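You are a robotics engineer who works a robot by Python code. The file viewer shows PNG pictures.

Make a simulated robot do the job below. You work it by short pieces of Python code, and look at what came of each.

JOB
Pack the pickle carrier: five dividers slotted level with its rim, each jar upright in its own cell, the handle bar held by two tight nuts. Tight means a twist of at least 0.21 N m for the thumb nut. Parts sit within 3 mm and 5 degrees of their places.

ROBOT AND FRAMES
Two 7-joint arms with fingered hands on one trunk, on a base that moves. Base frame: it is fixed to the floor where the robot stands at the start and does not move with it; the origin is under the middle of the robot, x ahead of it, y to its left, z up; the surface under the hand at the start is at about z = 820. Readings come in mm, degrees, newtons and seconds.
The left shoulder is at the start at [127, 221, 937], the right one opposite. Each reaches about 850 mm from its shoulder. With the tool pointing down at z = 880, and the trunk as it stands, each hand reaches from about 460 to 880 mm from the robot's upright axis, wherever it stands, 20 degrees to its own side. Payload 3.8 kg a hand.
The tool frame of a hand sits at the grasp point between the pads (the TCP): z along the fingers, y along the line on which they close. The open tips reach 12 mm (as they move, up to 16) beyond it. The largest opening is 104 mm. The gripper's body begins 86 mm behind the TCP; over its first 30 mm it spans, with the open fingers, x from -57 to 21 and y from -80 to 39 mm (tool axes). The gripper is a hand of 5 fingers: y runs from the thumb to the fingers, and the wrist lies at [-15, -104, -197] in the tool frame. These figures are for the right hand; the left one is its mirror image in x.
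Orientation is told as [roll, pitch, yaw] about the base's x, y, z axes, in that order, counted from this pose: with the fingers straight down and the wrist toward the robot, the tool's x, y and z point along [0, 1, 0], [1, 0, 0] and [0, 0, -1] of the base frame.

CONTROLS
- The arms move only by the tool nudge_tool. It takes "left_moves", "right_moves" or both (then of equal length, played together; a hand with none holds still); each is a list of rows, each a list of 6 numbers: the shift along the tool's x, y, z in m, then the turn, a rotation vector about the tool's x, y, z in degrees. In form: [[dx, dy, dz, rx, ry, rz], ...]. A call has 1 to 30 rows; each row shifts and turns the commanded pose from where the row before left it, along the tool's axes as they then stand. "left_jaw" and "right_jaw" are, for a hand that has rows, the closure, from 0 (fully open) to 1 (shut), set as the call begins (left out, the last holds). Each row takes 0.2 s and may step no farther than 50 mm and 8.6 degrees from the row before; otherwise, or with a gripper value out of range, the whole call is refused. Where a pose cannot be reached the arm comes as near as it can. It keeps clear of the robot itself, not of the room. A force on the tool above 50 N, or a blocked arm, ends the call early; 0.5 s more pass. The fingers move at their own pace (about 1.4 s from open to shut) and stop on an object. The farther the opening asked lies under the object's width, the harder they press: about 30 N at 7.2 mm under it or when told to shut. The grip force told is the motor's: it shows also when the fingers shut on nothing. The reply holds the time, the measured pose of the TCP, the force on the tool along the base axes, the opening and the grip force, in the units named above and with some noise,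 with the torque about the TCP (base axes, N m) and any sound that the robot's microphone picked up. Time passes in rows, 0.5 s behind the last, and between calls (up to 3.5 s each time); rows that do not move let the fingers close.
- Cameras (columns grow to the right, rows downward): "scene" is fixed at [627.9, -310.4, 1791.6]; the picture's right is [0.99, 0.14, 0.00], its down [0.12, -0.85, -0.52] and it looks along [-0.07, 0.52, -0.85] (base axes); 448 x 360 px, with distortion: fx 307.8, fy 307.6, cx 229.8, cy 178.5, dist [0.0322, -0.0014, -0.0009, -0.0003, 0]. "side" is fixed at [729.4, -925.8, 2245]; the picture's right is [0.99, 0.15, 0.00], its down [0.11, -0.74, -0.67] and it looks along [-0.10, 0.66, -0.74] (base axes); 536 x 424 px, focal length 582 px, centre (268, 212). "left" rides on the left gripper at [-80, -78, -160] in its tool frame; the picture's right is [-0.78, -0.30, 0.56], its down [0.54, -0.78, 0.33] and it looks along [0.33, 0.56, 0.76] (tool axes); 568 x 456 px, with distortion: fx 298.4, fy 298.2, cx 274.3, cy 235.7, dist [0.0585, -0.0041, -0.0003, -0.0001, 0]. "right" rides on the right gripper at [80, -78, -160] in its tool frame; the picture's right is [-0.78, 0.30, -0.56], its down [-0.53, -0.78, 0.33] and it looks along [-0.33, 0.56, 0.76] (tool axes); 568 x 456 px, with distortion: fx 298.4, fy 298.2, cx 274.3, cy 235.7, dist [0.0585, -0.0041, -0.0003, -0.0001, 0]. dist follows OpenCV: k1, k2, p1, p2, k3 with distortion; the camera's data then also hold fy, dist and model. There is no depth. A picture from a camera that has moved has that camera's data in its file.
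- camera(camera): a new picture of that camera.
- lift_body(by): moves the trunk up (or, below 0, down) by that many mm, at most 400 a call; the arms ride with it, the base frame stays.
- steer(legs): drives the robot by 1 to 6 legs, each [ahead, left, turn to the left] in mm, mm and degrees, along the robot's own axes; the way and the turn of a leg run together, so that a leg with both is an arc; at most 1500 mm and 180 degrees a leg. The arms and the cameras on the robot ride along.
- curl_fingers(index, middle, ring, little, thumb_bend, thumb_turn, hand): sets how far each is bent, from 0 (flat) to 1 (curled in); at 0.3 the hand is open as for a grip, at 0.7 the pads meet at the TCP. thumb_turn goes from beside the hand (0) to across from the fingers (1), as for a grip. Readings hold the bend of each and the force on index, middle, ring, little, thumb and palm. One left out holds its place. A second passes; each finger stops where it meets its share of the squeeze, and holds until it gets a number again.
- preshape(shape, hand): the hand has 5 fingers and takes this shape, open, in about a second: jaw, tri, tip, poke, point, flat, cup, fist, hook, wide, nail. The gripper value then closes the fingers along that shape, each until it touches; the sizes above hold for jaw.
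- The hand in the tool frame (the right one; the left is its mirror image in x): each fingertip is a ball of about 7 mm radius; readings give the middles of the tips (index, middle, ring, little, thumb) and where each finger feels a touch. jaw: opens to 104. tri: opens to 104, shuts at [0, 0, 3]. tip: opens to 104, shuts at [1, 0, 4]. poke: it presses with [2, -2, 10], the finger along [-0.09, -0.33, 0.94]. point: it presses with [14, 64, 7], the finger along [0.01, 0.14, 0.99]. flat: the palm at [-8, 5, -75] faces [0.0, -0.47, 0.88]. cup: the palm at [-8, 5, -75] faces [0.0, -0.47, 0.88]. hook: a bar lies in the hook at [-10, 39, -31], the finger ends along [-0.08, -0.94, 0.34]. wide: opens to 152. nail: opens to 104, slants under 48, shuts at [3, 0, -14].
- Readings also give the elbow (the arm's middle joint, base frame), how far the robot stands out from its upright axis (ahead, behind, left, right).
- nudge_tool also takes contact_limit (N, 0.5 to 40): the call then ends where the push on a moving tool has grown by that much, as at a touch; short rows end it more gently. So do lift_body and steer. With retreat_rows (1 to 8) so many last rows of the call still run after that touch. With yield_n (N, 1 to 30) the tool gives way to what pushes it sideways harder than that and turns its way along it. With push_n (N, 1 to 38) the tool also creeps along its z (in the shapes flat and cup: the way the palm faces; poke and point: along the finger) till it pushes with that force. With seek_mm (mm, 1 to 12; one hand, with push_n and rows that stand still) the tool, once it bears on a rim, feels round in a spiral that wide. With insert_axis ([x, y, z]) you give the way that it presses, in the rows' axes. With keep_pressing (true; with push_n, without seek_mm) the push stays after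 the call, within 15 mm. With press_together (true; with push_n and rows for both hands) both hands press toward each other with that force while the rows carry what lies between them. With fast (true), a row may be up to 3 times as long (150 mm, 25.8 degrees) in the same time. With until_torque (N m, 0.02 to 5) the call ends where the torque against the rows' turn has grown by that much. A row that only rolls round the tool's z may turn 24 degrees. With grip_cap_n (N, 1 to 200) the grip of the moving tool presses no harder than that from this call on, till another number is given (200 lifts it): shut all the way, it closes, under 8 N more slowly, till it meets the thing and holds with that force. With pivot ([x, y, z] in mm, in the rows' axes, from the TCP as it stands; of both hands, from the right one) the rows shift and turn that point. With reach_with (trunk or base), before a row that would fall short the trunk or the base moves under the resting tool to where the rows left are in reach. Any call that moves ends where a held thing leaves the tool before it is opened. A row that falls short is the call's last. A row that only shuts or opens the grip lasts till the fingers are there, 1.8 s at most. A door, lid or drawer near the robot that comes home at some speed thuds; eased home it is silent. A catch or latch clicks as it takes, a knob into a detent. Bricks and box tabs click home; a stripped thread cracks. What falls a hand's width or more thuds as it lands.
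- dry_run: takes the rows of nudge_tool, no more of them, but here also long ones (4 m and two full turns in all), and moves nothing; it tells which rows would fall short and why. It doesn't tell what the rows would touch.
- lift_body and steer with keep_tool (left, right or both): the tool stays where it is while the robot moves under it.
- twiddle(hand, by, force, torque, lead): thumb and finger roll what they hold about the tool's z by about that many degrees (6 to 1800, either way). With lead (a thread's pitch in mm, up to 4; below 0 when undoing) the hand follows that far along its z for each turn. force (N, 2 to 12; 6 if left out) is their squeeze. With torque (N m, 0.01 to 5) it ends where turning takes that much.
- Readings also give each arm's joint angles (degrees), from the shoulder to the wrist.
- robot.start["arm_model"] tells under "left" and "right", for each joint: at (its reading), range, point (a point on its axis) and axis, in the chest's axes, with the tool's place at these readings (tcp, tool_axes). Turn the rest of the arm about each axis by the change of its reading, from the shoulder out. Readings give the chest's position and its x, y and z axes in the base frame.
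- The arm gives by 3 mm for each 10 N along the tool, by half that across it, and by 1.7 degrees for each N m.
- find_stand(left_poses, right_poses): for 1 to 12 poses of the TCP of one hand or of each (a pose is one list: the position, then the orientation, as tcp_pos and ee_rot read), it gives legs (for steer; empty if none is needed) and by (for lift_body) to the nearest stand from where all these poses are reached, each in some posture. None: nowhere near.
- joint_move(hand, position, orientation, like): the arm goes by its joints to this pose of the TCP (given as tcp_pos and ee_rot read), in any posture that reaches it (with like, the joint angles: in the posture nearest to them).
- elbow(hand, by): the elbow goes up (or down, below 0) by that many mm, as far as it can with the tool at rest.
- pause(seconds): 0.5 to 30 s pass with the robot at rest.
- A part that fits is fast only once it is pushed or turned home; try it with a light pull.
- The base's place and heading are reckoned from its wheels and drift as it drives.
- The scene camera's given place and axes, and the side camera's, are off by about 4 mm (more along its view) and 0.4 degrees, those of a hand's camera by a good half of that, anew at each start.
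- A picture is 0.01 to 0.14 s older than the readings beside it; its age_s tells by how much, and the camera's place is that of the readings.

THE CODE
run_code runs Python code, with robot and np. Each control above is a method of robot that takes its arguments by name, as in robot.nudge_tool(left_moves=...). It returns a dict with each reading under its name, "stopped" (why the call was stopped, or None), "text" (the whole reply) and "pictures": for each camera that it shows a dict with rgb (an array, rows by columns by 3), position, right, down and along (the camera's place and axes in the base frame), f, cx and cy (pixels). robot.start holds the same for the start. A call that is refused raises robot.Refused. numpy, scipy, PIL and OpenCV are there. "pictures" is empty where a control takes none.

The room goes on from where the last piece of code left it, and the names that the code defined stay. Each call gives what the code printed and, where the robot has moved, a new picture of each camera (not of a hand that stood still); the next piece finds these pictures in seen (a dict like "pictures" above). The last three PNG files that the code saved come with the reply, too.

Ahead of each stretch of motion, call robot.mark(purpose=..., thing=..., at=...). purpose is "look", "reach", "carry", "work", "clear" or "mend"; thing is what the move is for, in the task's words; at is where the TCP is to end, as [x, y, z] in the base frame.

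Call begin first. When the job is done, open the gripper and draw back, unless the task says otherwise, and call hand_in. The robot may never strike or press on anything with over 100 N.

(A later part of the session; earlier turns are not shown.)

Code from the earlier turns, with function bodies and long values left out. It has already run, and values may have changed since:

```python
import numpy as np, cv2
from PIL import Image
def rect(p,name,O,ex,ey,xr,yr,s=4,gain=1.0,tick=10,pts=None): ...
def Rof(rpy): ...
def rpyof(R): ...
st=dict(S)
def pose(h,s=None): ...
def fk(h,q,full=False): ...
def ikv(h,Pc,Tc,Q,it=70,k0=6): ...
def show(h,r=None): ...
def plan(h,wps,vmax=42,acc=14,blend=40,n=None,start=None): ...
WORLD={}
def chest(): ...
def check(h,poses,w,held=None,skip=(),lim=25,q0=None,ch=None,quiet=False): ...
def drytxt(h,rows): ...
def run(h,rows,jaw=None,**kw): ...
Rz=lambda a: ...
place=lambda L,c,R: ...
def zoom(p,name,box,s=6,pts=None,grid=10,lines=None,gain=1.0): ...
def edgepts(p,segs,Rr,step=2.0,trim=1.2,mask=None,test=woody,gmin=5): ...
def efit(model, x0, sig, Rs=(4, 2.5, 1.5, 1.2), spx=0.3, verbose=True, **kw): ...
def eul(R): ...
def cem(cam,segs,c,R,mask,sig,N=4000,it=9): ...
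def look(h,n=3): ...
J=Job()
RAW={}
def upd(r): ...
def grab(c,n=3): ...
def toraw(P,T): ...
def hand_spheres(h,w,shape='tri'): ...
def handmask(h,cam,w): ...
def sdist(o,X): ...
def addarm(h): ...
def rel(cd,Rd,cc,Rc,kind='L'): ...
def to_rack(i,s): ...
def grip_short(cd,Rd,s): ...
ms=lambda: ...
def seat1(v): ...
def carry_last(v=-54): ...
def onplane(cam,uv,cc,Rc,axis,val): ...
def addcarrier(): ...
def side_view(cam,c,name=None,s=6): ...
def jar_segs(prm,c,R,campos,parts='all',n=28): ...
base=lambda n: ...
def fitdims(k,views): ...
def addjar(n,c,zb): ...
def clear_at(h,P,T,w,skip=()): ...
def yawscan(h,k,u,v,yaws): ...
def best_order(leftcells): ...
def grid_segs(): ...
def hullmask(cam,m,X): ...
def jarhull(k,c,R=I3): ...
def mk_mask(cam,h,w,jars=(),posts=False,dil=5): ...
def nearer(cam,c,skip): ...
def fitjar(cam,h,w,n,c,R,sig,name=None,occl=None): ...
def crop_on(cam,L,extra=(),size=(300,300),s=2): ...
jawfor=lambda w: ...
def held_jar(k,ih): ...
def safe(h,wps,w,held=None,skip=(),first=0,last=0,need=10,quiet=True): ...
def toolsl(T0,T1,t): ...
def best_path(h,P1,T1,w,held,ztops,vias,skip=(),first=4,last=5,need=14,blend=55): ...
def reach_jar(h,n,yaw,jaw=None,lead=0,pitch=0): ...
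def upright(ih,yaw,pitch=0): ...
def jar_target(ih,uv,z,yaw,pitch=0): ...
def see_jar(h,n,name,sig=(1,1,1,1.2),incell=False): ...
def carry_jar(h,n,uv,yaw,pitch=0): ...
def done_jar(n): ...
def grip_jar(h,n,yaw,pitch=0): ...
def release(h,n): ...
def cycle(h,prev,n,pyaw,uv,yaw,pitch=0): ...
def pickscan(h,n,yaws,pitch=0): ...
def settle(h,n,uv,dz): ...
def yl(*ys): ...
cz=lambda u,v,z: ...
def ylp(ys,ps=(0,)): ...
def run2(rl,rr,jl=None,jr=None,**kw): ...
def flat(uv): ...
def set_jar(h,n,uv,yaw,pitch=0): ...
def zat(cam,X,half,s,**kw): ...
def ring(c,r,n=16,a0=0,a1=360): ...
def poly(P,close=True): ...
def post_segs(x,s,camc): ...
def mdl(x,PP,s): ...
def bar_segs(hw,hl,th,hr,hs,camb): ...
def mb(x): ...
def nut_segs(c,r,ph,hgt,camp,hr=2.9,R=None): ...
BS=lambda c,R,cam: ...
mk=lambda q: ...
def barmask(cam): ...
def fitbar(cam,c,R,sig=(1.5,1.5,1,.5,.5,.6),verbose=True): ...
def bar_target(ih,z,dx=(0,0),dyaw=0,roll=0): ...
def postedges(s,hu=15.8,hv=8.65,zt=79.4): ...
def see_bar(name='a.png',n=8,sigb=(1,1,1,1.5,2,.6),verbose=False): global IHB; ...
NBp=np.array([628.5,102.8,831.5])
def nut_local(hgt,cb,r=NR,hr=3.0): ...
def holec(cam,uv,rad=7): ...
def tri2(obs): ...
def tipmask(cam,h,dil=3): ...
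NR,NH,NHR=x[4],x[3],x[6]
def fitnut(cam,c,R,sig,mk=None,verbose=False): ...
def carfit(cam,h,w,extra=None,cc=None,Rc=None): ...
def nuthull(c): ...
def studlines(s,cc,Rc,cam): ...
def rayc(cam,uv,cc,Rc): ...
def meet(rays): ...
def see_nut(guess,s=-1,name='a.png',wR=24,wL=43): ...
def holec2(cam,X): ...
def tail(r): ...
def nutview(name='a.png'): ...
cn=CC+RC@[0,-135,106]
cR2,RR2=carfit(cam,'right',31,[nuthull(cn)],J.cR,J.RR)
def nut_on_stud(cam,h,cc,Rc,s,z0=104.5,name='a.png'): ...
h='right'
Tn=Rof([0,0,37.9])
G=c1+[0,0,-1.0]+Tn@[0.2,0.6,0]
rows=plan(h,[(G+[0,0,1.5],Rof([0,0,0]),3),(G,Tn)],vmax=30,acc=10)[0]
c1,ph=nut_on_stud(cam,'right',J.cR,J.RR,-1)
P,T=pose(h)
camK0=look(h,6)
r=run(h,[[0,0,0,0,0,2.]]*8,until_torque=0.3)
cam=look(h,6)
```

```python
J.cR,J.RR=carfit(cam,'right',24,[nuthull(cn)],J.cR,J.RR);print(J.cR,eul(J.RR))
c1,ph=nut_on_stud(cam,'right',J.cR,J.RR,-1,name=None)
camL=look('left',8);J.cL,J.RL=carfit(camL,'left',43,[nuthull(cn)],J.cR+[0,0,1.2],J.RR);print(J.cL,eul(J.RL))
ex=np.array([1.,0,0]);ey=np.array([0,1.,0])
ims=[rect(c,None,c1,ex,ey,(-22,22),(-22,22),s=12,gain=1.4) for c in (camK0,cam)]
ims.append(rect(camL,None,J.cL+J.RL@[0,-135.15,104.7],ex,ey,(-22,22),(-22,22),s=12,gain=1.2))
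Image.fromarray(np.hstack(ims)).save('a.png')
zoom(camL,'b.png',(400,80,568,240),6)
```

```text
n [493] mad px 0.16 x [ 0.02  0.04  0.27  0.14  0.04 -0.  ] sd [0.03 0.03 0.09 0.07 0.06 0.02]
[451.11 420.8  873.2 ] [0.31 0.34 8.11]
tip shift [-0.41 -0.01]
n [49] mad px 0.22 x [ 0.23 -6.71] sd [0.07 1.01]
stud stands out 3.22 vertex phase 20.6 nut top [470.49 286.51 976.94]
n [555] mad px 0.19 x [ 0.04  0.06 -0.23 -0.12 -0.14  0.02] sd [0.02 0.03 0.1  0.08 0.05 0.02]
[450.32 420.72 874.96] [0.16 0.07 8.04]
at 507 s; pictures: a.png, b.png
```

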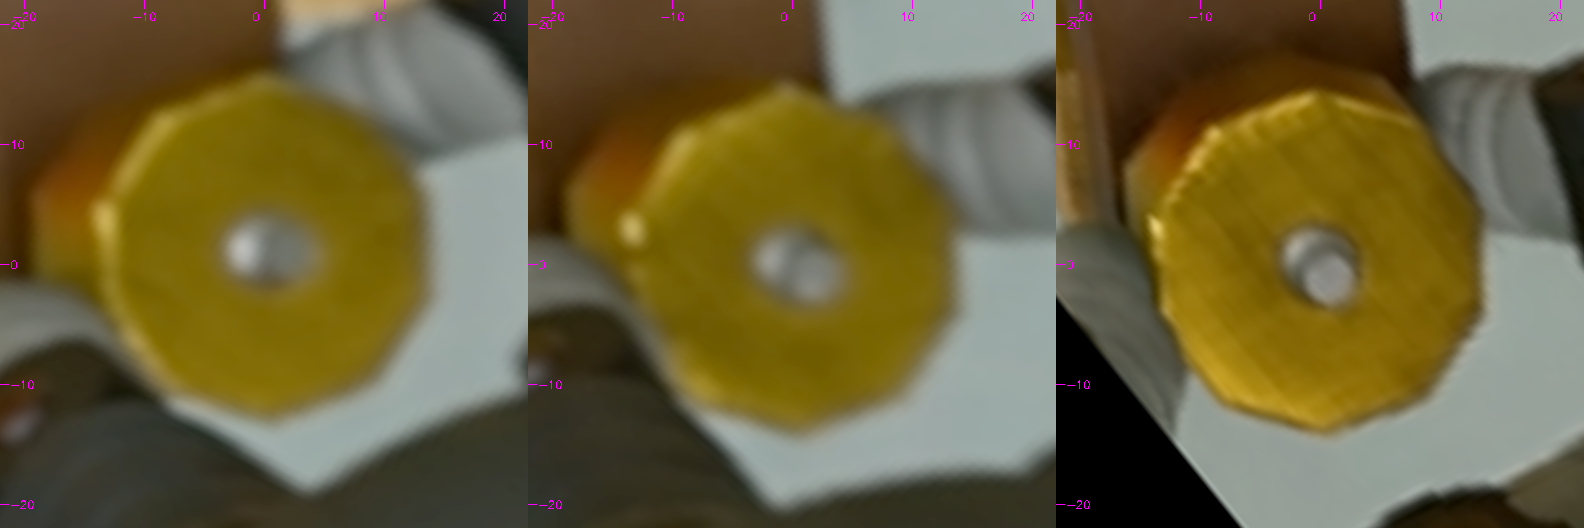

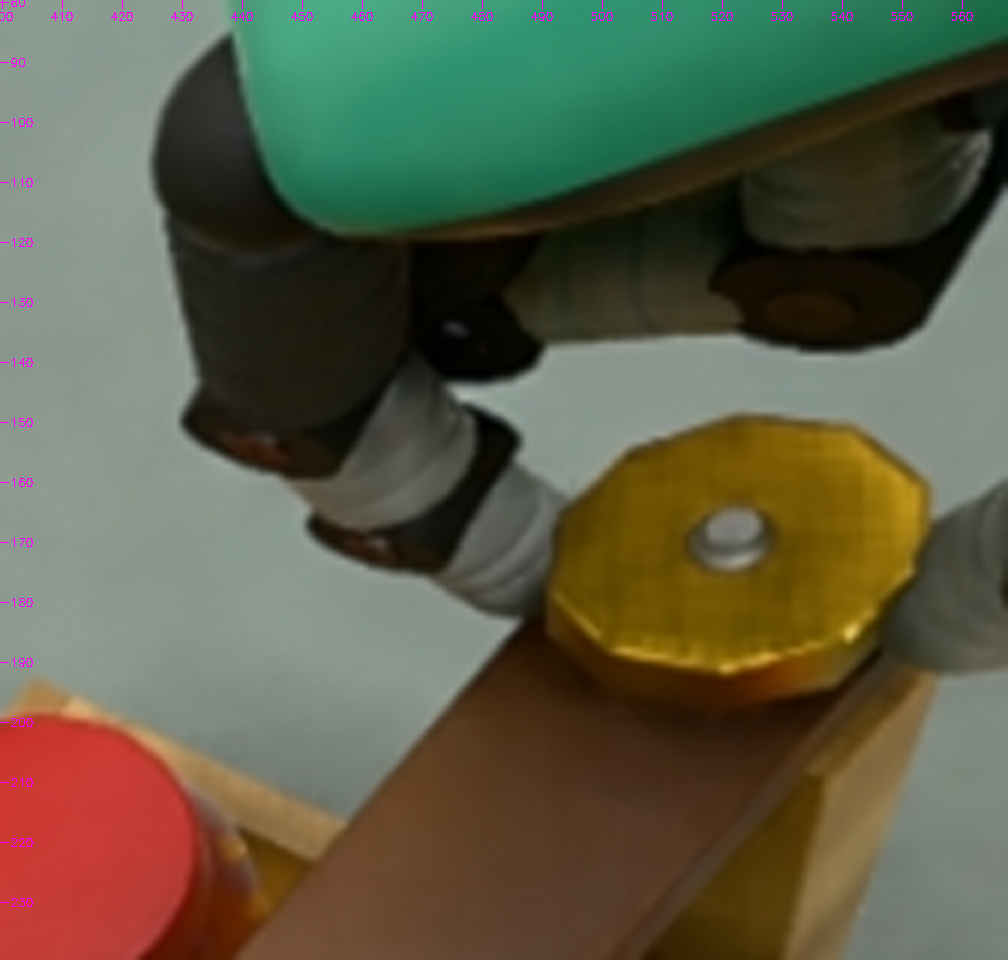

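```python
run(h,[[0]*6],jaw=1.0,grip_cap_n=30);show(h)
upd(robot.curl_fingers(ring=1.0,hand=h));show(h);print(RAW['right_fingertips'],RAW.get('right_touch'))
r=run(h,[[0,0,0,0,0,1.5]]*8,until_torque=0.26);show(h);print(RAW['right_fingertips'],RAW.get('right_touch'));tail(r)
cam=look(h,6);camL2=look('left',8)
Image.fromarray(np.hstack([rect(c,None,J.cL+J.RL@[0,-135.15,104.7],ex,ey,(-22,22),(-22,22),s=12,gain=1.2) for c in (camL,camL2)])).save('a.png')
```

```text
right pos [469.2, 287.2, 976.7] rot [0.1, -0.2, 21.7] F [-1.9, -0.7, 0.1] M [0.04, -0.04, 0.05] w 20.4 gf 30.4 ff [25.9, 0.0, 0.1, 0.0, 27.7, 0.0]
   q [108.8, -1.8, -88.9, 93.9, 62.5, -82.9, 80.3] elbow [404.5, -92.5, 1170.4] stopped None
right pos [469.3, 287.2, 976.7] rot [0.1, -0.2, 21.6] F [-1.4, -2.0, 0.5] M [0.03, -0.03, 0.05] w 20.1 gf 26.5 ff [25.8, 0.0, 0.0, 0.1, 27.5, 0.0]
   q [108.8, -1.8, -88.9, 93.9, 62.5, -82.9, 80.4] elbow [404.5, -92.5, 1170.4] stopped None
[[1.4, 16.9, 3.1], [-7.4, -1.6, -59.3], [-25.4, -8.9, -62.9], [-36.7, -5.7, -70.8], [-0.8, -18.0, 3.3]] [[1.3, 13.2, 3.2], None, None, None, [-2.1, -13.7, 3.4]]
right pos [468.9, 289.0, 975.8] rot [0.1, -0.2, 10.1] F [-0.5, 0.6, 0.1] M [0.02, -0.04, 0.09] w 20.1 gf 28.1 ff [27.3, 0.0, 0.1, 0.0, 27.9, 0.0]
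   q [109.2, -6.0, -89.1, 90.4, 62.2, -90.1, 90.5] elbow [396.9, -71.4, 1169.1] stopped None
[[1.4, 16.9, 3.1], [-7.4, -1.6, -59.3], [-25.4, -8.9, -62.9], [-36.7, -5.7, -70.8], [-5.0, -18.2, 1.7]] [[0.8, 12.8, 3.2], None, None, None, [-5.2, -13.0, 2.8]]
['t: 510.6', "right joints allow a turn about the tool's z of: [40.0, -140.0]"]
at 511 s; pictures: scene, right, side, a.png
```

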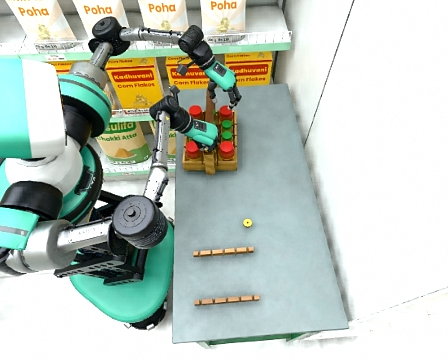

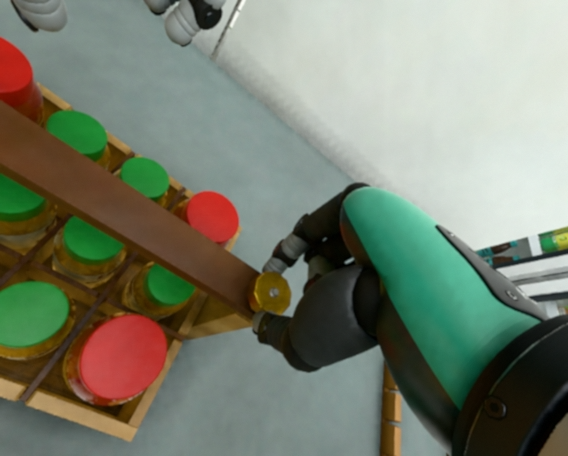

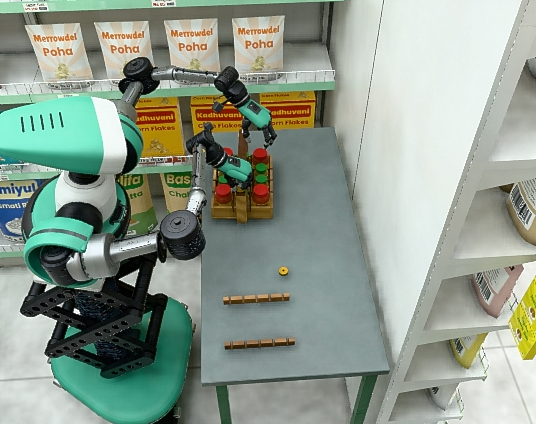

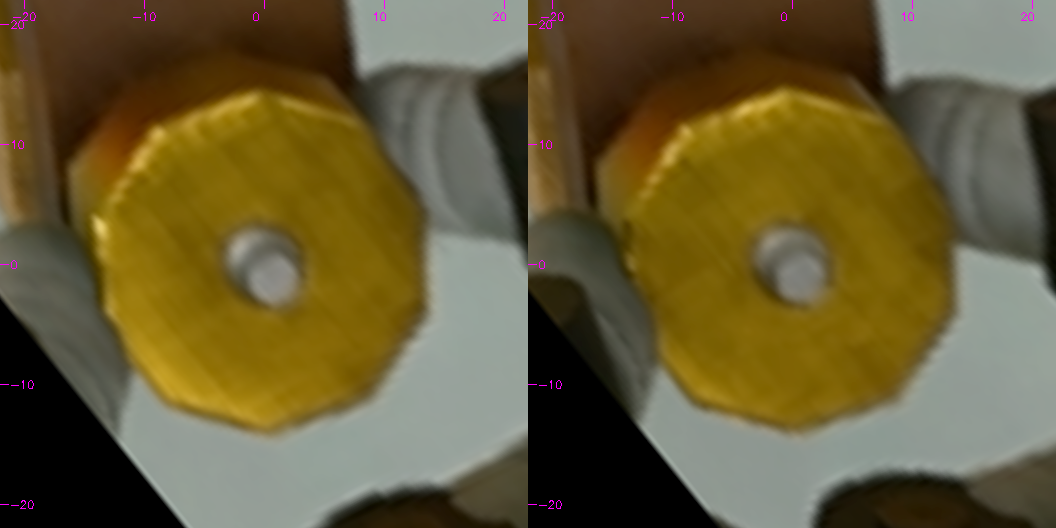

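```python
def mz(h,n=1):
    print(h,'M',RAW[h+'_moment'],'F',RAW[h+'_wrist_force'],'ff',RAW[h+'_finger forces'],'bend',RAW[h+'_bend'],'tips',RAW[h+'_fingertips'][0],RAW[h+'_fingertips'][1],RAW[h+'_fingertips'][4],RAW.get(h+'_touch'))
def twoL(c0,c1,name='a.png',X=None):
    X=J.cL+J.RL@[0,-135.15,104.7] if X is None else X
    Image.fromarray(np.hstack([rect(c,None,X,ex,ey,(-24,24),(-24,24),s=12,gain=1.2) for c in (c0,c1)])).save(name)
mz(h)
r=upd(robot.curl_fingers(thumb_turn=0.9,hand=h));mz(h);tail(r)
camL3=look('left',8);twoL(camL2,camL3)
```

```text
right M [0.02, -0.04, 0.09] F [-0.5, 0.6, 0.1] ff [27.3, 0.0, 0.1, 0.0, 27.9, 0.0] bend [0.63, 1.0, 1.0, 1.0, 0.62, 1.0] tips [1.4, 16.9, 3.1] [-7.4, -1.6, -59.3] [-5.0, -18.2, 1.7] [[0.8, 12.8, 3.2], None, None, None, [-5.2, -13.0, 2.8]]
right M [0.01, -0.03, 0.34] F [0.4, -1.1, -0.6] ff [27.0, 0.0, 0.1, 0.0, 26.4, 0.0] bend [0.63, 1.0, 1.0, 1.0, 0.61, 1.0] tips [1.7, 15.4, 2.9] [-7.4, -1.6, -59.3] [2.9, -19.2, 3.7] [[1.3, 13.1, 2.9], None, None, None, [2.8, -14.7, 3.3]]
['t: 511.4']
at 511 s; pictures: scene, side, a.png
```

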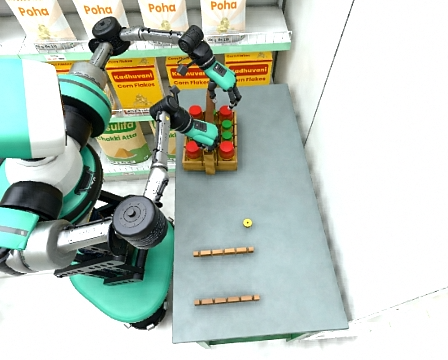

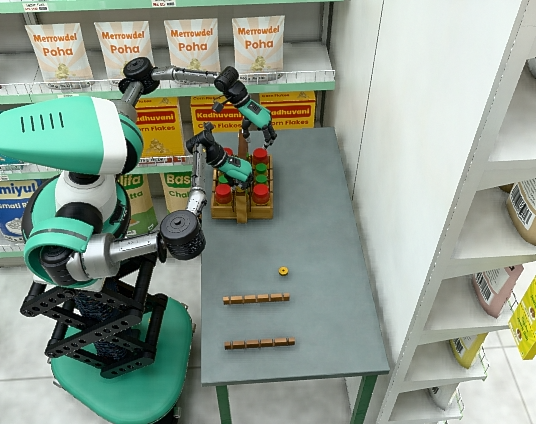

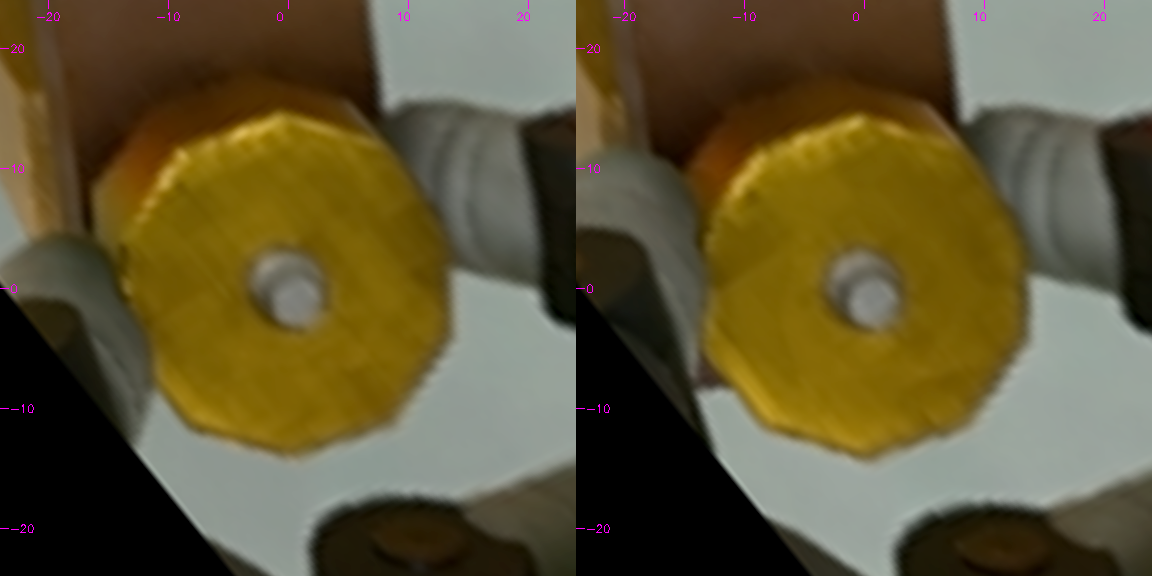

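```python
r=upd(robot.pause(seconds=0.5));mz(h)
robot.mark(purpose='clear',thing='thumb nut',at=[470,-70,1020])
r=upd(robot.curl_fingers(index=0.52,thumb_bend=0.52,hand=h));mz(h)
camL4=look('left',8);twoL(camL3,camL4)
cam=look(h,8);J.cR,J.RR=carfit(cam,'right',42,[nuthull(cn)],J.cR,J.RR);c1,ph=nut_on_stud(cam,'right',J.cR,J.RR,-1,name='b.png')
# two-camera height of the nut's top and of the bar's top next to it
J.cL,J.RL=carfit(camL4,'left',43,[nuthull(cn)],J.cL,J.RL)
for c,cc,Rc in ((cam,J.cR,J.RR),(camL4,J.cL,J.RL)):
    B=poly([[-14,-100,0],[-14,20,0]],False);B=np.vstack([B,B*[-1,1,1]]);m=handmask('right' if c is cam else 'left',c,42).astype(np.uint8)
    x=efit(lambda x:[(c,place(B+[x[0],0,91.2+x[1]],cc,Rc@Rz(x[2])),lambda q:m[int(round(q[1])),int(round(q[0]))]==0)],[0.5,0,0],[2,2,.5],Rs=(2,1.5,1.2),test=None)
```

```text
right M [-0.05, -0.04, 0.32] F [1.6, -1.5, -0.1] ff [27.0, 0.0, 0.0, 0.0, 26.4, 0.0] bend [0.63, 1.0, 1.0, 1.0, 0.61, 1.0] tips [1.7, 15.4, 2.9] [-7.4, -1.6, -59.3] [2.9, -19.2, 3.7] [[1.4, 13.8, 3.6], None, None, None, [3.1, -13.3, 2.4]]
right M [0.01, -0.03, 0.01] F [0.7, 0.1, 0.3] ff [0.0, 0.1, 0.1, 0.0, 0.0, 0.0] bend [0.52, 1.0, 1.0, 1.0, 0.51, 0.92] tips [4.9, 30.2, 3.8] [-7.4, -1.6, -59.3] [15.4, -32.7, 2.6] [[1.4, 13.8, 3.6], None, None, None, [3.1, -13.3, 2.4]]
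n [525] mad px 0.20 x [-0.22  0.19  0.46  0.19 -0.01  0.12] sd [0.03 0.03 0.08 0.07 0.07 0.02]
tip shift [-0.28 -0.02]
n [74] mad px 0.17 x [-0.01  4.1 ] sd [0.07 0.79]
stud stands out 3.34 vertex phase 18.3 nut top [470.81 286.5  977.44]
n [560] mad px 0.19 x [ 0.05 -0.02 -0.33 -0.03 -0.08  0.03] sd [0.02 0.03 0.1  0.08 0.05 0.02]
n [227] mad px 0.08 x [ 0.08  0.06 -0.06] sd [0.08 0.17 0.02]
n [175] mad px 0.07 x [ 1.43 -3.51 -0.15] sd [0.06 0.27 0.03]
at 513 s; pictures: scene, right, side, a.png, b.png
```

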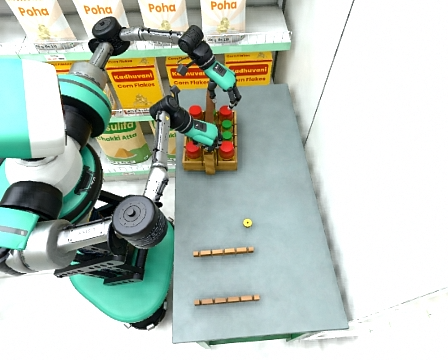

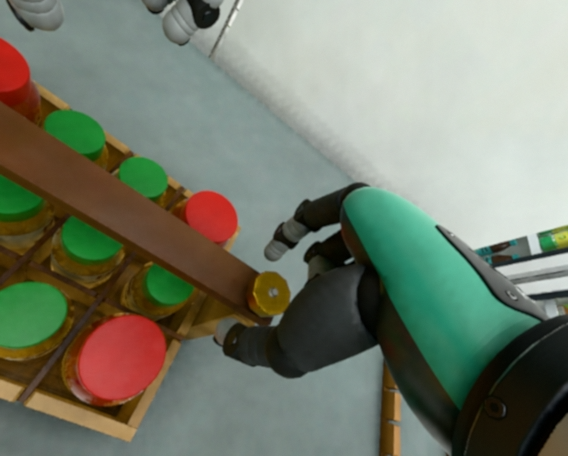

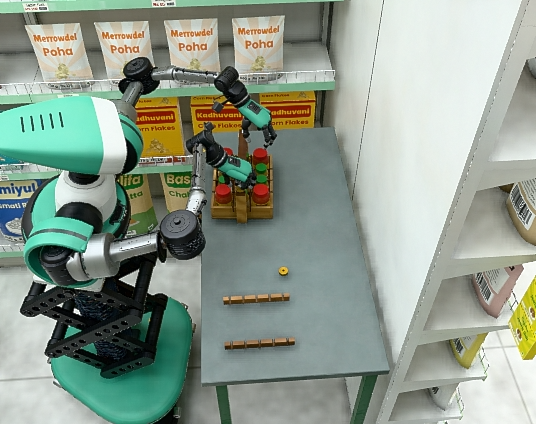

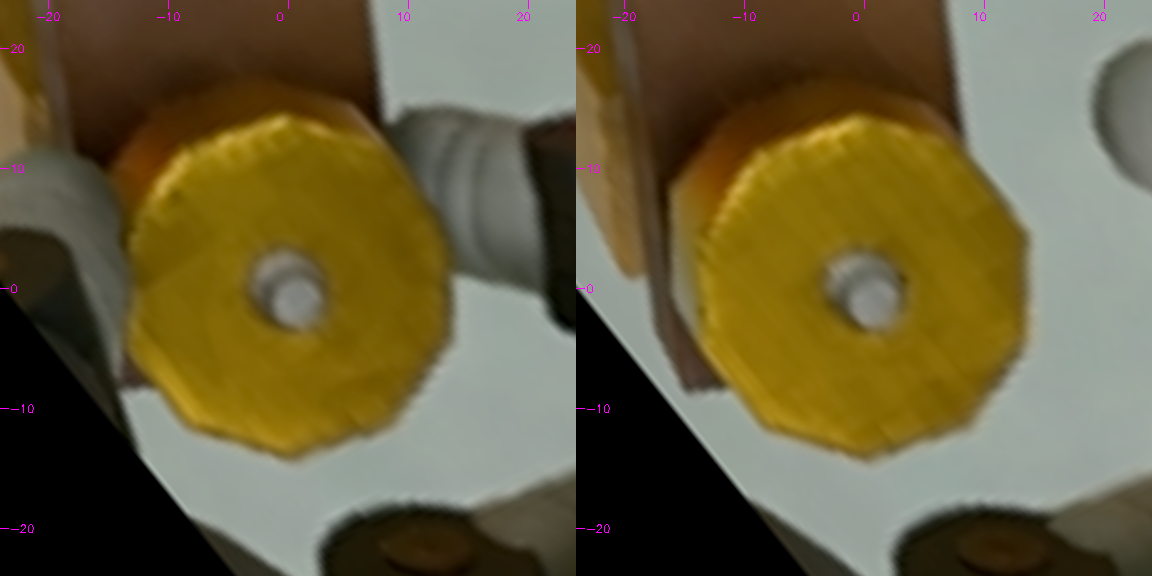

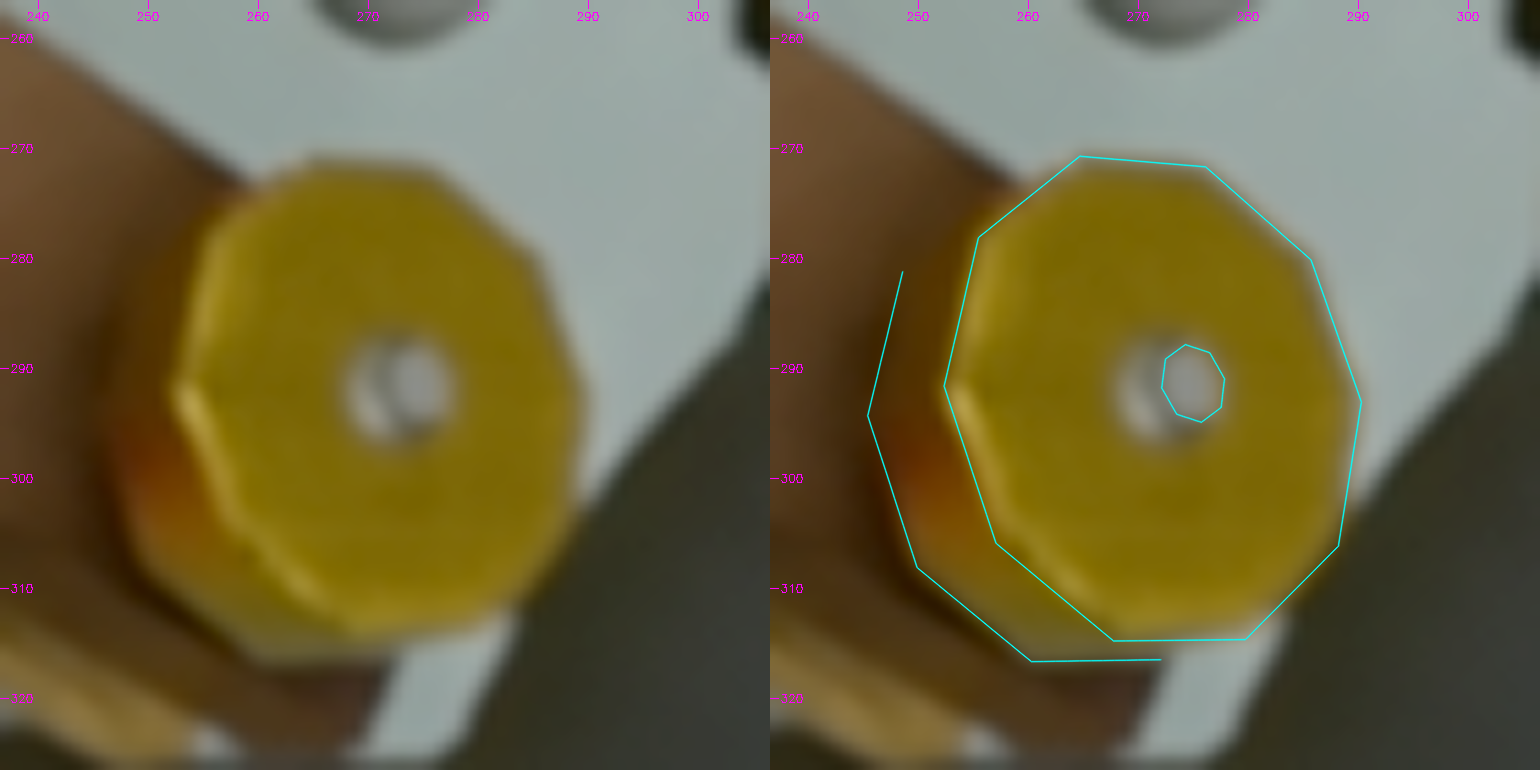

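```python
h='right';p,T=pose(h);addarm('left')
wps=[(p+[0,-2,48],Rof([0,0,14]),35),(np.array([470,-110,1020.]),Rof([0,0,25]))]
rows,ps=plan(h,wps,vmax=42,acc=10);print(len(rows),drytxt(h,rows));b,q=check(h,ps[3:],50,lim=30)
robot.mark(purpose='clear',thing='thumb nut',at=[470,-110,1020])
r=run(h,rows,jaw=jawfor(55));show(h);addarm('right')
CC=np.array([450.6,420.8,875.]);RC=Rz(8.07)
WORLD['bar']=('box',CC+[0,0,85.2],8.07,np.array([14,150,6.]))
WORLD['nut1']=('cyl',(CC+RC@[0,-135.15,0])[:2],15.,965.,983.)
camL=look('left',8);zoom(camL,'a.png',(250,100,568,456),3)
P0,T0=pose('left')
for y in (-20.5,-56.5):
    T=Rof([0,0,y]);rows,ps=plan('left',[(np.array([615,170,1015]),T,70),(NBp+[0,0,60],T)],vmax=40,acc=10)
    d=robot.dry_run(left_moves=rows);print(y,len(rows),d['text'][:400],list(d.keys()))
    check('left',ps[-3:]+[(NBp,T)],45,lim=60,q0=[88,28,-91,91,53,-57,48],skip=('table',))
```

```text
15 every row is in reach
12 rows; q [112.  83. -82. 138.  85. -72.  37.] elbow [ 203. -433. 1139.] margin (6, 4, 11) err 0.0 near {}
right pos [469.3, -109.8, 1019.9] rot [-0.1, -0.1, 24.7] F [-0.7, 0.0, -0.2] M [0.01, -0.01, -0.02] w 55.7 gf 0.1 ff [0.0, 0.1, 0.0, 0.0, 0.0, 0.0]
   q [104.2, 82.9, -75.1, 138.6, 83.1, -72.6, 37.9] elbow [201.6, -432.5, 1142.3] stopped None
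-20.5 15 left hand would fall short: row 12, 13, 14 (row 12: joint 1, 2 at its end (1 is at the shoulder); short by 10.0 mm and 0.0 degrees; another posture of the arm reaches the last pose; with reach_with the robot looks for a place from which the rows are in reach)
left fingertips at the last pose, as now bent (base frame): [[655.0, 83.0, 889.0], [661.0, 100.0, 890.0], [634.0, 127.0, 948.0], [637.0, 138 ['stopped', 'text', 'left hand would fall short', 'left fingertips at the last pose, as now bent (base frame)', 'pictures']
4 rows; q [ 87.  28. -91.  91.  52. -56.  49.] elbow [ 346.  419. 1070.] margin (49, 4, 0) err 0.0 near {'post-1': (56.5, 3, 'arm'), 'stud-1': (31.2, 3, 'arm'), 'bar': (43.4, 3, 'arm'), 'nut1': (26.9, 3, 'arm')}
-56.5 15 left hand would fall short: row 12, 13, 14 (row 12: joint 1, 2 at its end (1 is at the shoulder); short by 9.0 mm and 0.0 degrees; another posture of the arm reaches the last pose; with reach_with the robot looks for a place from which the rows are in reach)
left fingertips at the last pose, as now bent (base frame): [[640.0, 73.0, 889.0], [655.0, 83.0, 890.0], [649.0, 121.0, 948.0], [657.0, 128.0 ['stopped', 'text', 'left hand would fall short', 'left fingertips at the last pose, as now bent (base frame)', 'pictures']
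4 rows; q [ 86.  29. -87.  80.  86. -48. -11.] elbow [ 344.  421. 1067.] margin (52, 2, 3) err 0.0 near {'post-1': (51.2, 3, 'arm'), 'stud-1': (25.3, 3, 'arm'), 'bar': (39.4, 3, 'arm'), 'nut1': (24.5, 3, 'arm')}
at 517 s; pictures: scene, right, side, a.png
```

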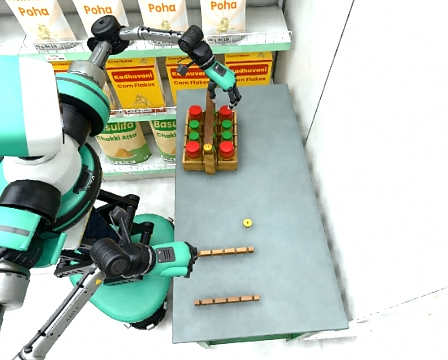

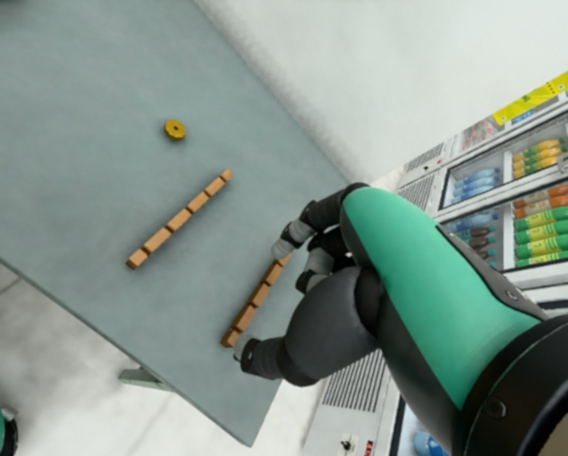

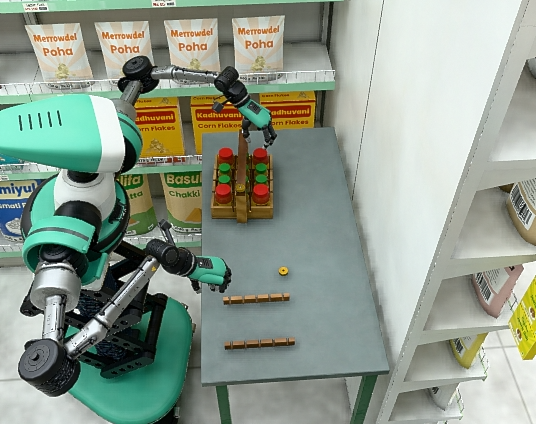

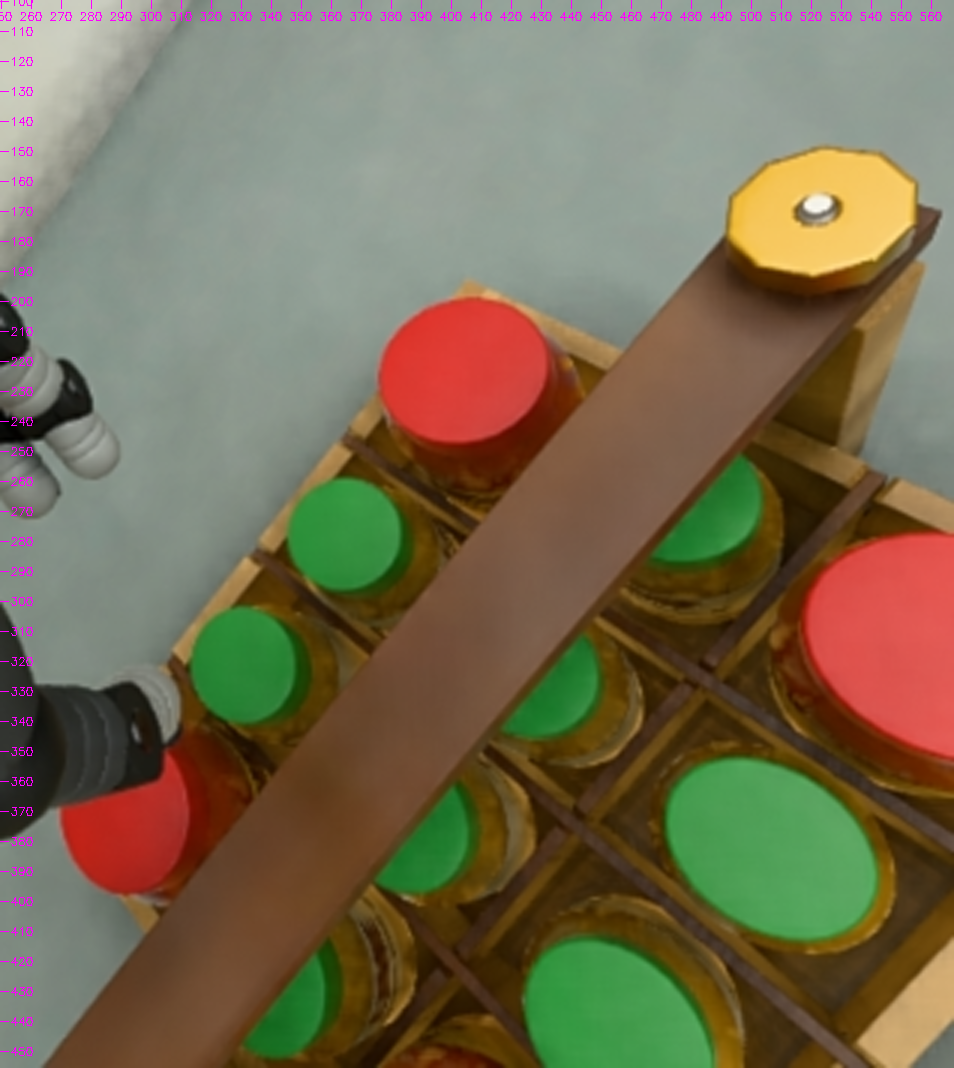

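```python
ch=chest();q0=np.array(st['left_joint angles'],float)
def jsim(h,q0,q1,w,n=16):
    Sp=hand_spheres(h,w);best={};tr=[]
    for t in np.linspace(0,1,n):
        q=q0+(q1-q0)*t;a=fk(h,q,True);P=ch[1]@a[0]+ch[0];T=ch[1]@a[1];pts=a[2]@ch[1].T+ch[0]
        arm=np.array([[*pts[3],66]]+[[*(pts[3]*(1-s)+pts[5]*s),38] for s in np.linspace(.2,.9,7)])
        X=np.vstack([Sp[:,:3]@T.T+P,arm[:,:3]]);r_=np.r_[Sp[:,3],arm[:,3]];tr.append(np.r_[P,pts[3],rpyof(T)])
        for nn,o in WORLD.items():
            d=(sdist(o,X)-r_).min()
            if d<best.get(nn,(70,))[0]: best[nn]=(round(float(d)),round(t,2))
    return np.array(tr),best
Pt=NBp+[0,0,150];Tt=Rof([0,0,-20.5])
Q,e,m,pts=ikv('left',(ch[1].T@(Pt-ch[0]))[None],(ch[1].T@Tt)[None],np.array([[95,35,-88,91,60,-68,45.]]),it=40);print(Q.round(),e,m)
tr,b=jsim('left',q0,Q[0],45);print(tr.round());print(b)
```

```text
[[101.  29. -84.  93.  67. -69.  43.]] [0.] [46.1]
[[ 499.  440. 1031.  100.  581. 1146.   -0.    0.  -15.]
 [ 501.  455. 1019.   94.  582. 1125.   -4.   -1.  -10.]
 [ 506.  461. 1005.   94.  581. 1103.   -9.   -1.   -6.]
 [ 513.  458.  990.   99.  578. 1081.  -13.   -1.   -4.]
 [ 524.  446.  975.  110.  574. 1061.  -17.   -1.   -2.]
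 [ 538.  425.  964.  126.  567. 1044.  -21.    0.   -2.]
 [ 552.  397.  955.  147.  559. 1030.  -24.    1.   -2.]
 [ 568.  363.  950.  171.  549. 1021.  -26.    1.   -4.]
 [ 582.  325.  949.  197.  538. 1017.  -27.    2.   -6.]
 [ 594.  285.  951.  224.  525. 1019.  -27.    2.   -8.]
 [ 603.  244.  955.  252.  511. 1026.  -25.    2.  -11.]
 [ 610.  205.  960.  278.  495. 1040.  -23.    2.  -14.]
 [ 614.  170.  965.  302.  478. 1058.  -19.    2.  -16.]
 [ 618.  140.  970.  322.  460. 1081.  -14.    2.  -18.]
 [ 622.  117.  975.  339.  441. 1108.   -7.    1.  -20.]
 [ 629.  103.  982.  350.  422. 1138.    0.    0.  -20.]]
{'shelf': (62, np.float64(0.07)), 'bar': (24, np.float64(0.2)), 'R3l': (62, np.float64(0.27)), 'G4l': (63, np.float64(0.33)), 'G1l': (49, np.float64(0.33)), 'G7l': (39, np.float64(0.4)), 'G6l': (57, np.float64(0.4)), 'G1': (68, np.float64(0.33)), 'G7': (58, np.float64(0.47)), 'R4l': (22, np.float64(0.53)), 'wu1': (65, np.float64(0.53)), 'R4': (41, np.float64(0.53)), 'X-': (68, np.float64(0.47)), 'G8l': (65, np.float64(0.47)), 'wv-1': (66, np.float64(0.53)), 'post-1': (61, np.float64(0.53)), 'nut1': (68, np.float64(0.6))}
at 517 s; pictures: none, as the robot has not moved
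```

```python
P0,T0=pose('left')
for y in (15.5,-20.5,-56.5,-92.5):
    T=Rof([0,0,y])
    for via in ([615,170,1015],[640,260,990],[560,300,1040]):
        rows,ps=plan('left',[(np.array(via,float),toolsl(T0,T,.8),70),(NBp+[0,0,45],T,15),(NBp,T)],vmax=40,acc=12)
        print(y,via,len(rows),drytxt('left',rows)[:130])
```

```text
15.5 [615, 170, 1015] 15 left hand would fall short: row 10, 11, 12, 13 (row 10: joint 1, 2 at its end (1 is at the shoulder); short by 31.0 mm and 2.0 deg
15.5 [640, 260, 990] 15 left hand would fall short: row 10, 11, 12, 13, 15 (row 10: joint 1, 2 at its end (1 is at the shoulder); short by 13.0 mm and 0.0
15.5 [560, 300, 1040] 15 left hand would fall short: row 11, 12, 13, 15 (row 11: joint 1, 2 at its end (1 is at the shoulder); short by 40.0 mm and 1.0 deg
-20.5 [615, 170, 1015] 15 left hand would fall short: row 11, 12, 13, 15 (row 11: joint 1, 2 at its end (1 is at the shoulder); short by 11.0 mm and 0.0 deg
-20.5 [640, 260, 990] 15 left hand would fall short: row 12, 13, 14 (row 12: joint 1, 2 at its end (1 is at the shoulder); short by 37.0 mm and 0.0 degrees
-20.5 [560, 300, 1040] 15 left hand would fall short: row 12, 13, 14 (row 12: joint 1, 2 at its end (1 is at the shoulder); short by 29.0 mm and 0.0 degrees
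-56.5 [615, 170, 1015] 15 left hand would fall short: row 11, 12, 13, 14 (row 11: joint 1, 2 at its end (1 is at the shoulder); short by 5.0 mm and 0.0 degr
-56.5 [640, 260, 990] 15 left hand would fall short: row 12, 13, 14 (row 12: joint 1, 2 at its end (1 is at the shoulder); short by 38.0 mm and 2.0 degrees
-56.5 [560, 300, 1040] 16 left hand would fall short: row 13, 14, 15 (row 13: joint 1, 2 at its end (1 is at the shoulder); short by 26.0 mm and 1.0 degrees
-92.5 [615, 170, 1015] 17 left hand would fall short: row 12, 13, 14, 15 (row 12: joint 1, 2 at its end (1 is at the shoulder); short by 34.0 mm and 4.0 deg
-92.5 [640, 260, 990] 18 left hand would fall short: row 13, 14, 15, 16, 18 (row 13: joint 1, 2 at its end (1 is at the shoulder); short by 39.0 mm and 3.0
-92.5 [560, 300, 1040] 20 left hand would fall short: row 16, 17, 18, 19 (row 16: joint 1, 2 at its end (1 is at the shoulder); short by 38.0 mm and 2.0 deg
at 517 s; pictures: scene, side
```

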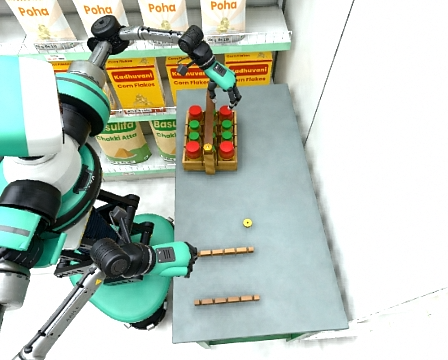

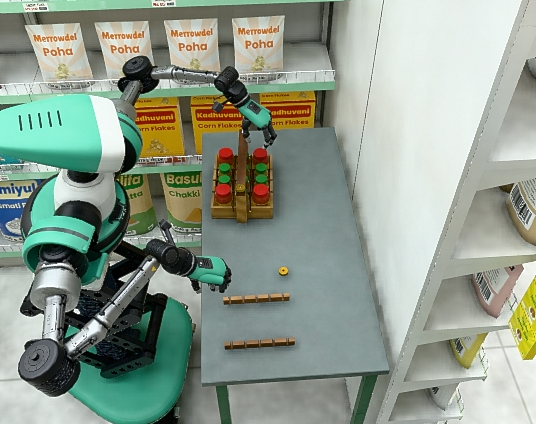

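```python
robot.mark(purpose='reach',thing='thumb nut',at=NBp.round().tolist())
r=upd(robot.elbow(hand='left',by=-75));show('left')
r=upd(robot.preshape(shape='tip',hand='left'));look('left',2);print(RAW['left_fingertips'])
P0,T0=pose('left')
for y in (-20.5,-56.5):
    T=Rof([0,0,y])
    for via in ([615,170,1015],[640,260,990]):
        rows,ps=plan('left',[(np.array(via,float),toolsl(T0,T,.8),70),(NBp+[0,0,45],T,15),(NBp,T)],vmax=40,acc=12)
        print(y,via,len(rows),drytxt('left',rows)[:130])
```

```text
left pos [498.9, 439.7, 1028.9] rot [-0.3, 0.1, -15.0] F [0.2, 0.3, -0.4] M [0.01, -0.02, 0.04] w 43.0 gf 0.0 ff [0.1, 0.1, 0.0, 0.0, 0.0, 0.1]
   q [-10.2, 92.1, 35.9, 115.4, 93.8, -67.3, 8.9] elbow [98.5, 580.5, 1145.2] stopped None
[[-0.5, 58.5, 2.2], [9.1, -3.4, -42.6], [25.5, -6.9, -55.2], [35.6, -8.4, -62.0], [-0.5, -59.4, 1.8]]
-20.5 [615, 170, 1015] 15 left hand would fall short: row 11, 12, 13, 14 (row 11: joint 1, 2 at its end (1 is at the shoulder); short by 10.0 mm and 0.0 deg
-20.5 [640, 260, 990] 15 left hand would fall short: row 12, 13, 14 (row 12: joint 1, 2 at its end (1 is at the shoulder); short by 37.0 mm and 0.0 degrees
-56.5 [615, 170, 1015] 15 left hand would fall short: row 11, 12, 13, 14 (row 11: joint 1, 2 at its end (1 is at the shoulder); short by 5.0 mm and 0.0 degr
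-56.5 [640, 260, 990] 15 left hand would fall short: row 12, 13, 14 (row 12: joint 1, 2 at its end (1 is at the shoulder); short by 38.0 mm and 2.0 degrees
at 519 s; pictures: scene, left, side
```

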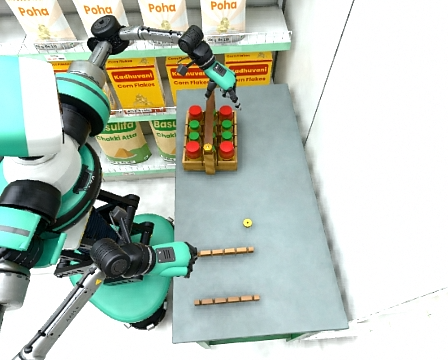

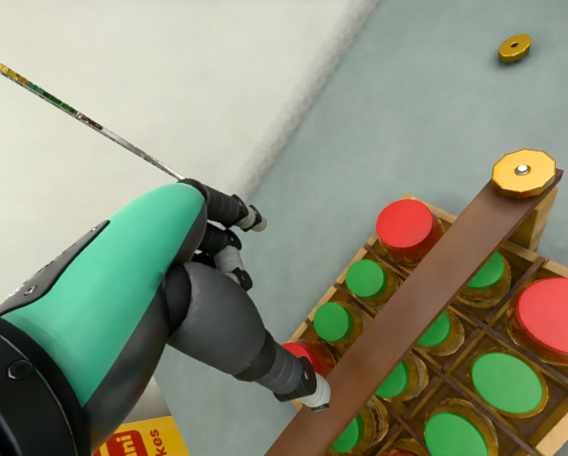

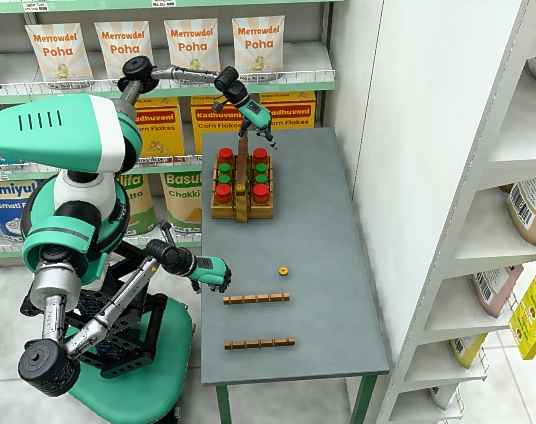

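```python
ch=chest();q0=np.array(st['left_joint angles'],float)
for Pt,j1 in (([580,300,1060],100),([600,230,1060],100),([600,230,1060],115),([620,150,1060],110),([560,350,1040],100)):
    Pt=np.array(Pt,float);Tt=Rof([0,0,-20.5])
    Q,e,m,pts=ikv('left',(ch[1].T@(Pt-ch[0]))[None],(ch[1].T@Tt)[None],np.array([[j1,50,-80,100,80,-68,30.]]),it=30,k0=0)
    tr,b=jsim('left',q0,Q[0],104);print(Pt,Q[0].round(),e.round(1),'min z',tr[:,2].min().round(),'at',tr[tr[:,2].argmin(),:2].round(),'elbow',tr[-1,3:6].round(),'tilt',np.abs(tr[:,6:8]).max().round(),{k:v[0] for k,v in b.items()})
```

```text
[ 580.  300. 1060.] [106.  60. -76. 105.  85. -73.  22.] [0.] min z 1016.0 at [521. 427.] elbow [ 239.  539. 1153.] tilt 13.0 {'shelf': 62, 'bar': 37, 'nut1': 68}
[ 600.  230. 1060.] [107.  49. -78. 102.  80. -74.  30.] [0.] min z 1005.0 at [532. 415.] elbow [ 286.  504. 1160.] tilt 19.0 {'shelf': 62, 'bar': 27, 'stud-1': 55, 'nut1': 49, 'post-1': 66}
[ 600.  230. 1060.] [111.  49. -83. 102.  83. -71.  30.] [0.] min z 1006.0 at [534. 408.] elbow [ 281.  505. 1174.] tilt 20.0 {'shelf': 62, 'bar': 28, 'nut1': 47, 'post-1': 65, 'stud-1': 54}
[ 620.  150. 1060.] [111.  35. -83.  94.  78. -73.  37.] [0.] min z 993.0 at [548. 399.] elbow [ 328.  451. 1180.] tilt 26.0 {'shelf': 62, 'bar': 19, 'R4l': 65, 'post-1': 55, 'stud-1': 50, 'nut1': 44}
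[ 560.  350. 1040.] [103.  70. -76. 109.  87. -71.  16.] [0.] min z 1016.0 at [519. 425.] elbow [ 196.  561. 1142.] tilt 9.0 {'shelf': 62, 'bar': 37}
at 519 s; pictures: none, as the robot has not moved
```

```python
h='left';Pr,Or=toraw([580,300,1060],Rof([0,0,-20.5]))
r=upd(robot.joint_move(hand='left',position=Pr,orientation=Or,like=[106,60,-76,105,85,-73,22]));show(h)
cam=look(h,6)
cb_,Rb_,L=fitnut(cam,np.array([628.3,102.5,832.5]),Rz(-2.5),(2,2,.1,.01,.01,8));phB=(eul(Rb_)[2]+18)%36-18;print(cb_,phB)
Image.fromarray(zat(cam,cb_,30,12,lines=L)).save('a.png');camNB0=cam
Tn=Rof([0,0,phB-18]);rows,ps=plan(h,[(np.array([cb_[0]-3,cb_[1]+10,985]),Tn,70),(np.array([cb_[0],cb_[1],868]),Tn)],vmax=38,acc=10);print(len(rows),drytxt(h,rows))
b,q=check(h,ps+[(NBp,Tn)],60,lim=50,skip=('table',))
```

```text
left pos [580.5, 299.9, 1059.0] rot [0.0, -0.1, -20.3] F [0.0, 0.2, 0.2] M [0.01, 0.0, 0.0] w 98.8 gf 0.0 ff [0.0, 0.0, 0.1, 0.1, 0.0, 0.1]
   q [-19.4, 132.6, 35.4, 105.3, 115.4, -43.8, 16.0] elbow [198.0, 501.2, 1299.5] stopped None
[629.72 102.29 832.49] 14.521708328513498
12 left hand would fall short: row 7, 8, 9, 10, 12 (row 7: joint 1, 2 at its end (1 is at the shoulder); short by 13.0 mm and 1.0 degrees; another posture of the arm reaches the last pose; with reach_with the robot looks for a place from which the rows are in reach)
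13 rows; q [-66. 147.  63.  95.  57. -54.  83.] elbow [ 333.  443. 1177.] margin (0, 2, 5) err 127.9 near {}
at 523 s; pictures: scene, left, side, a.png
```

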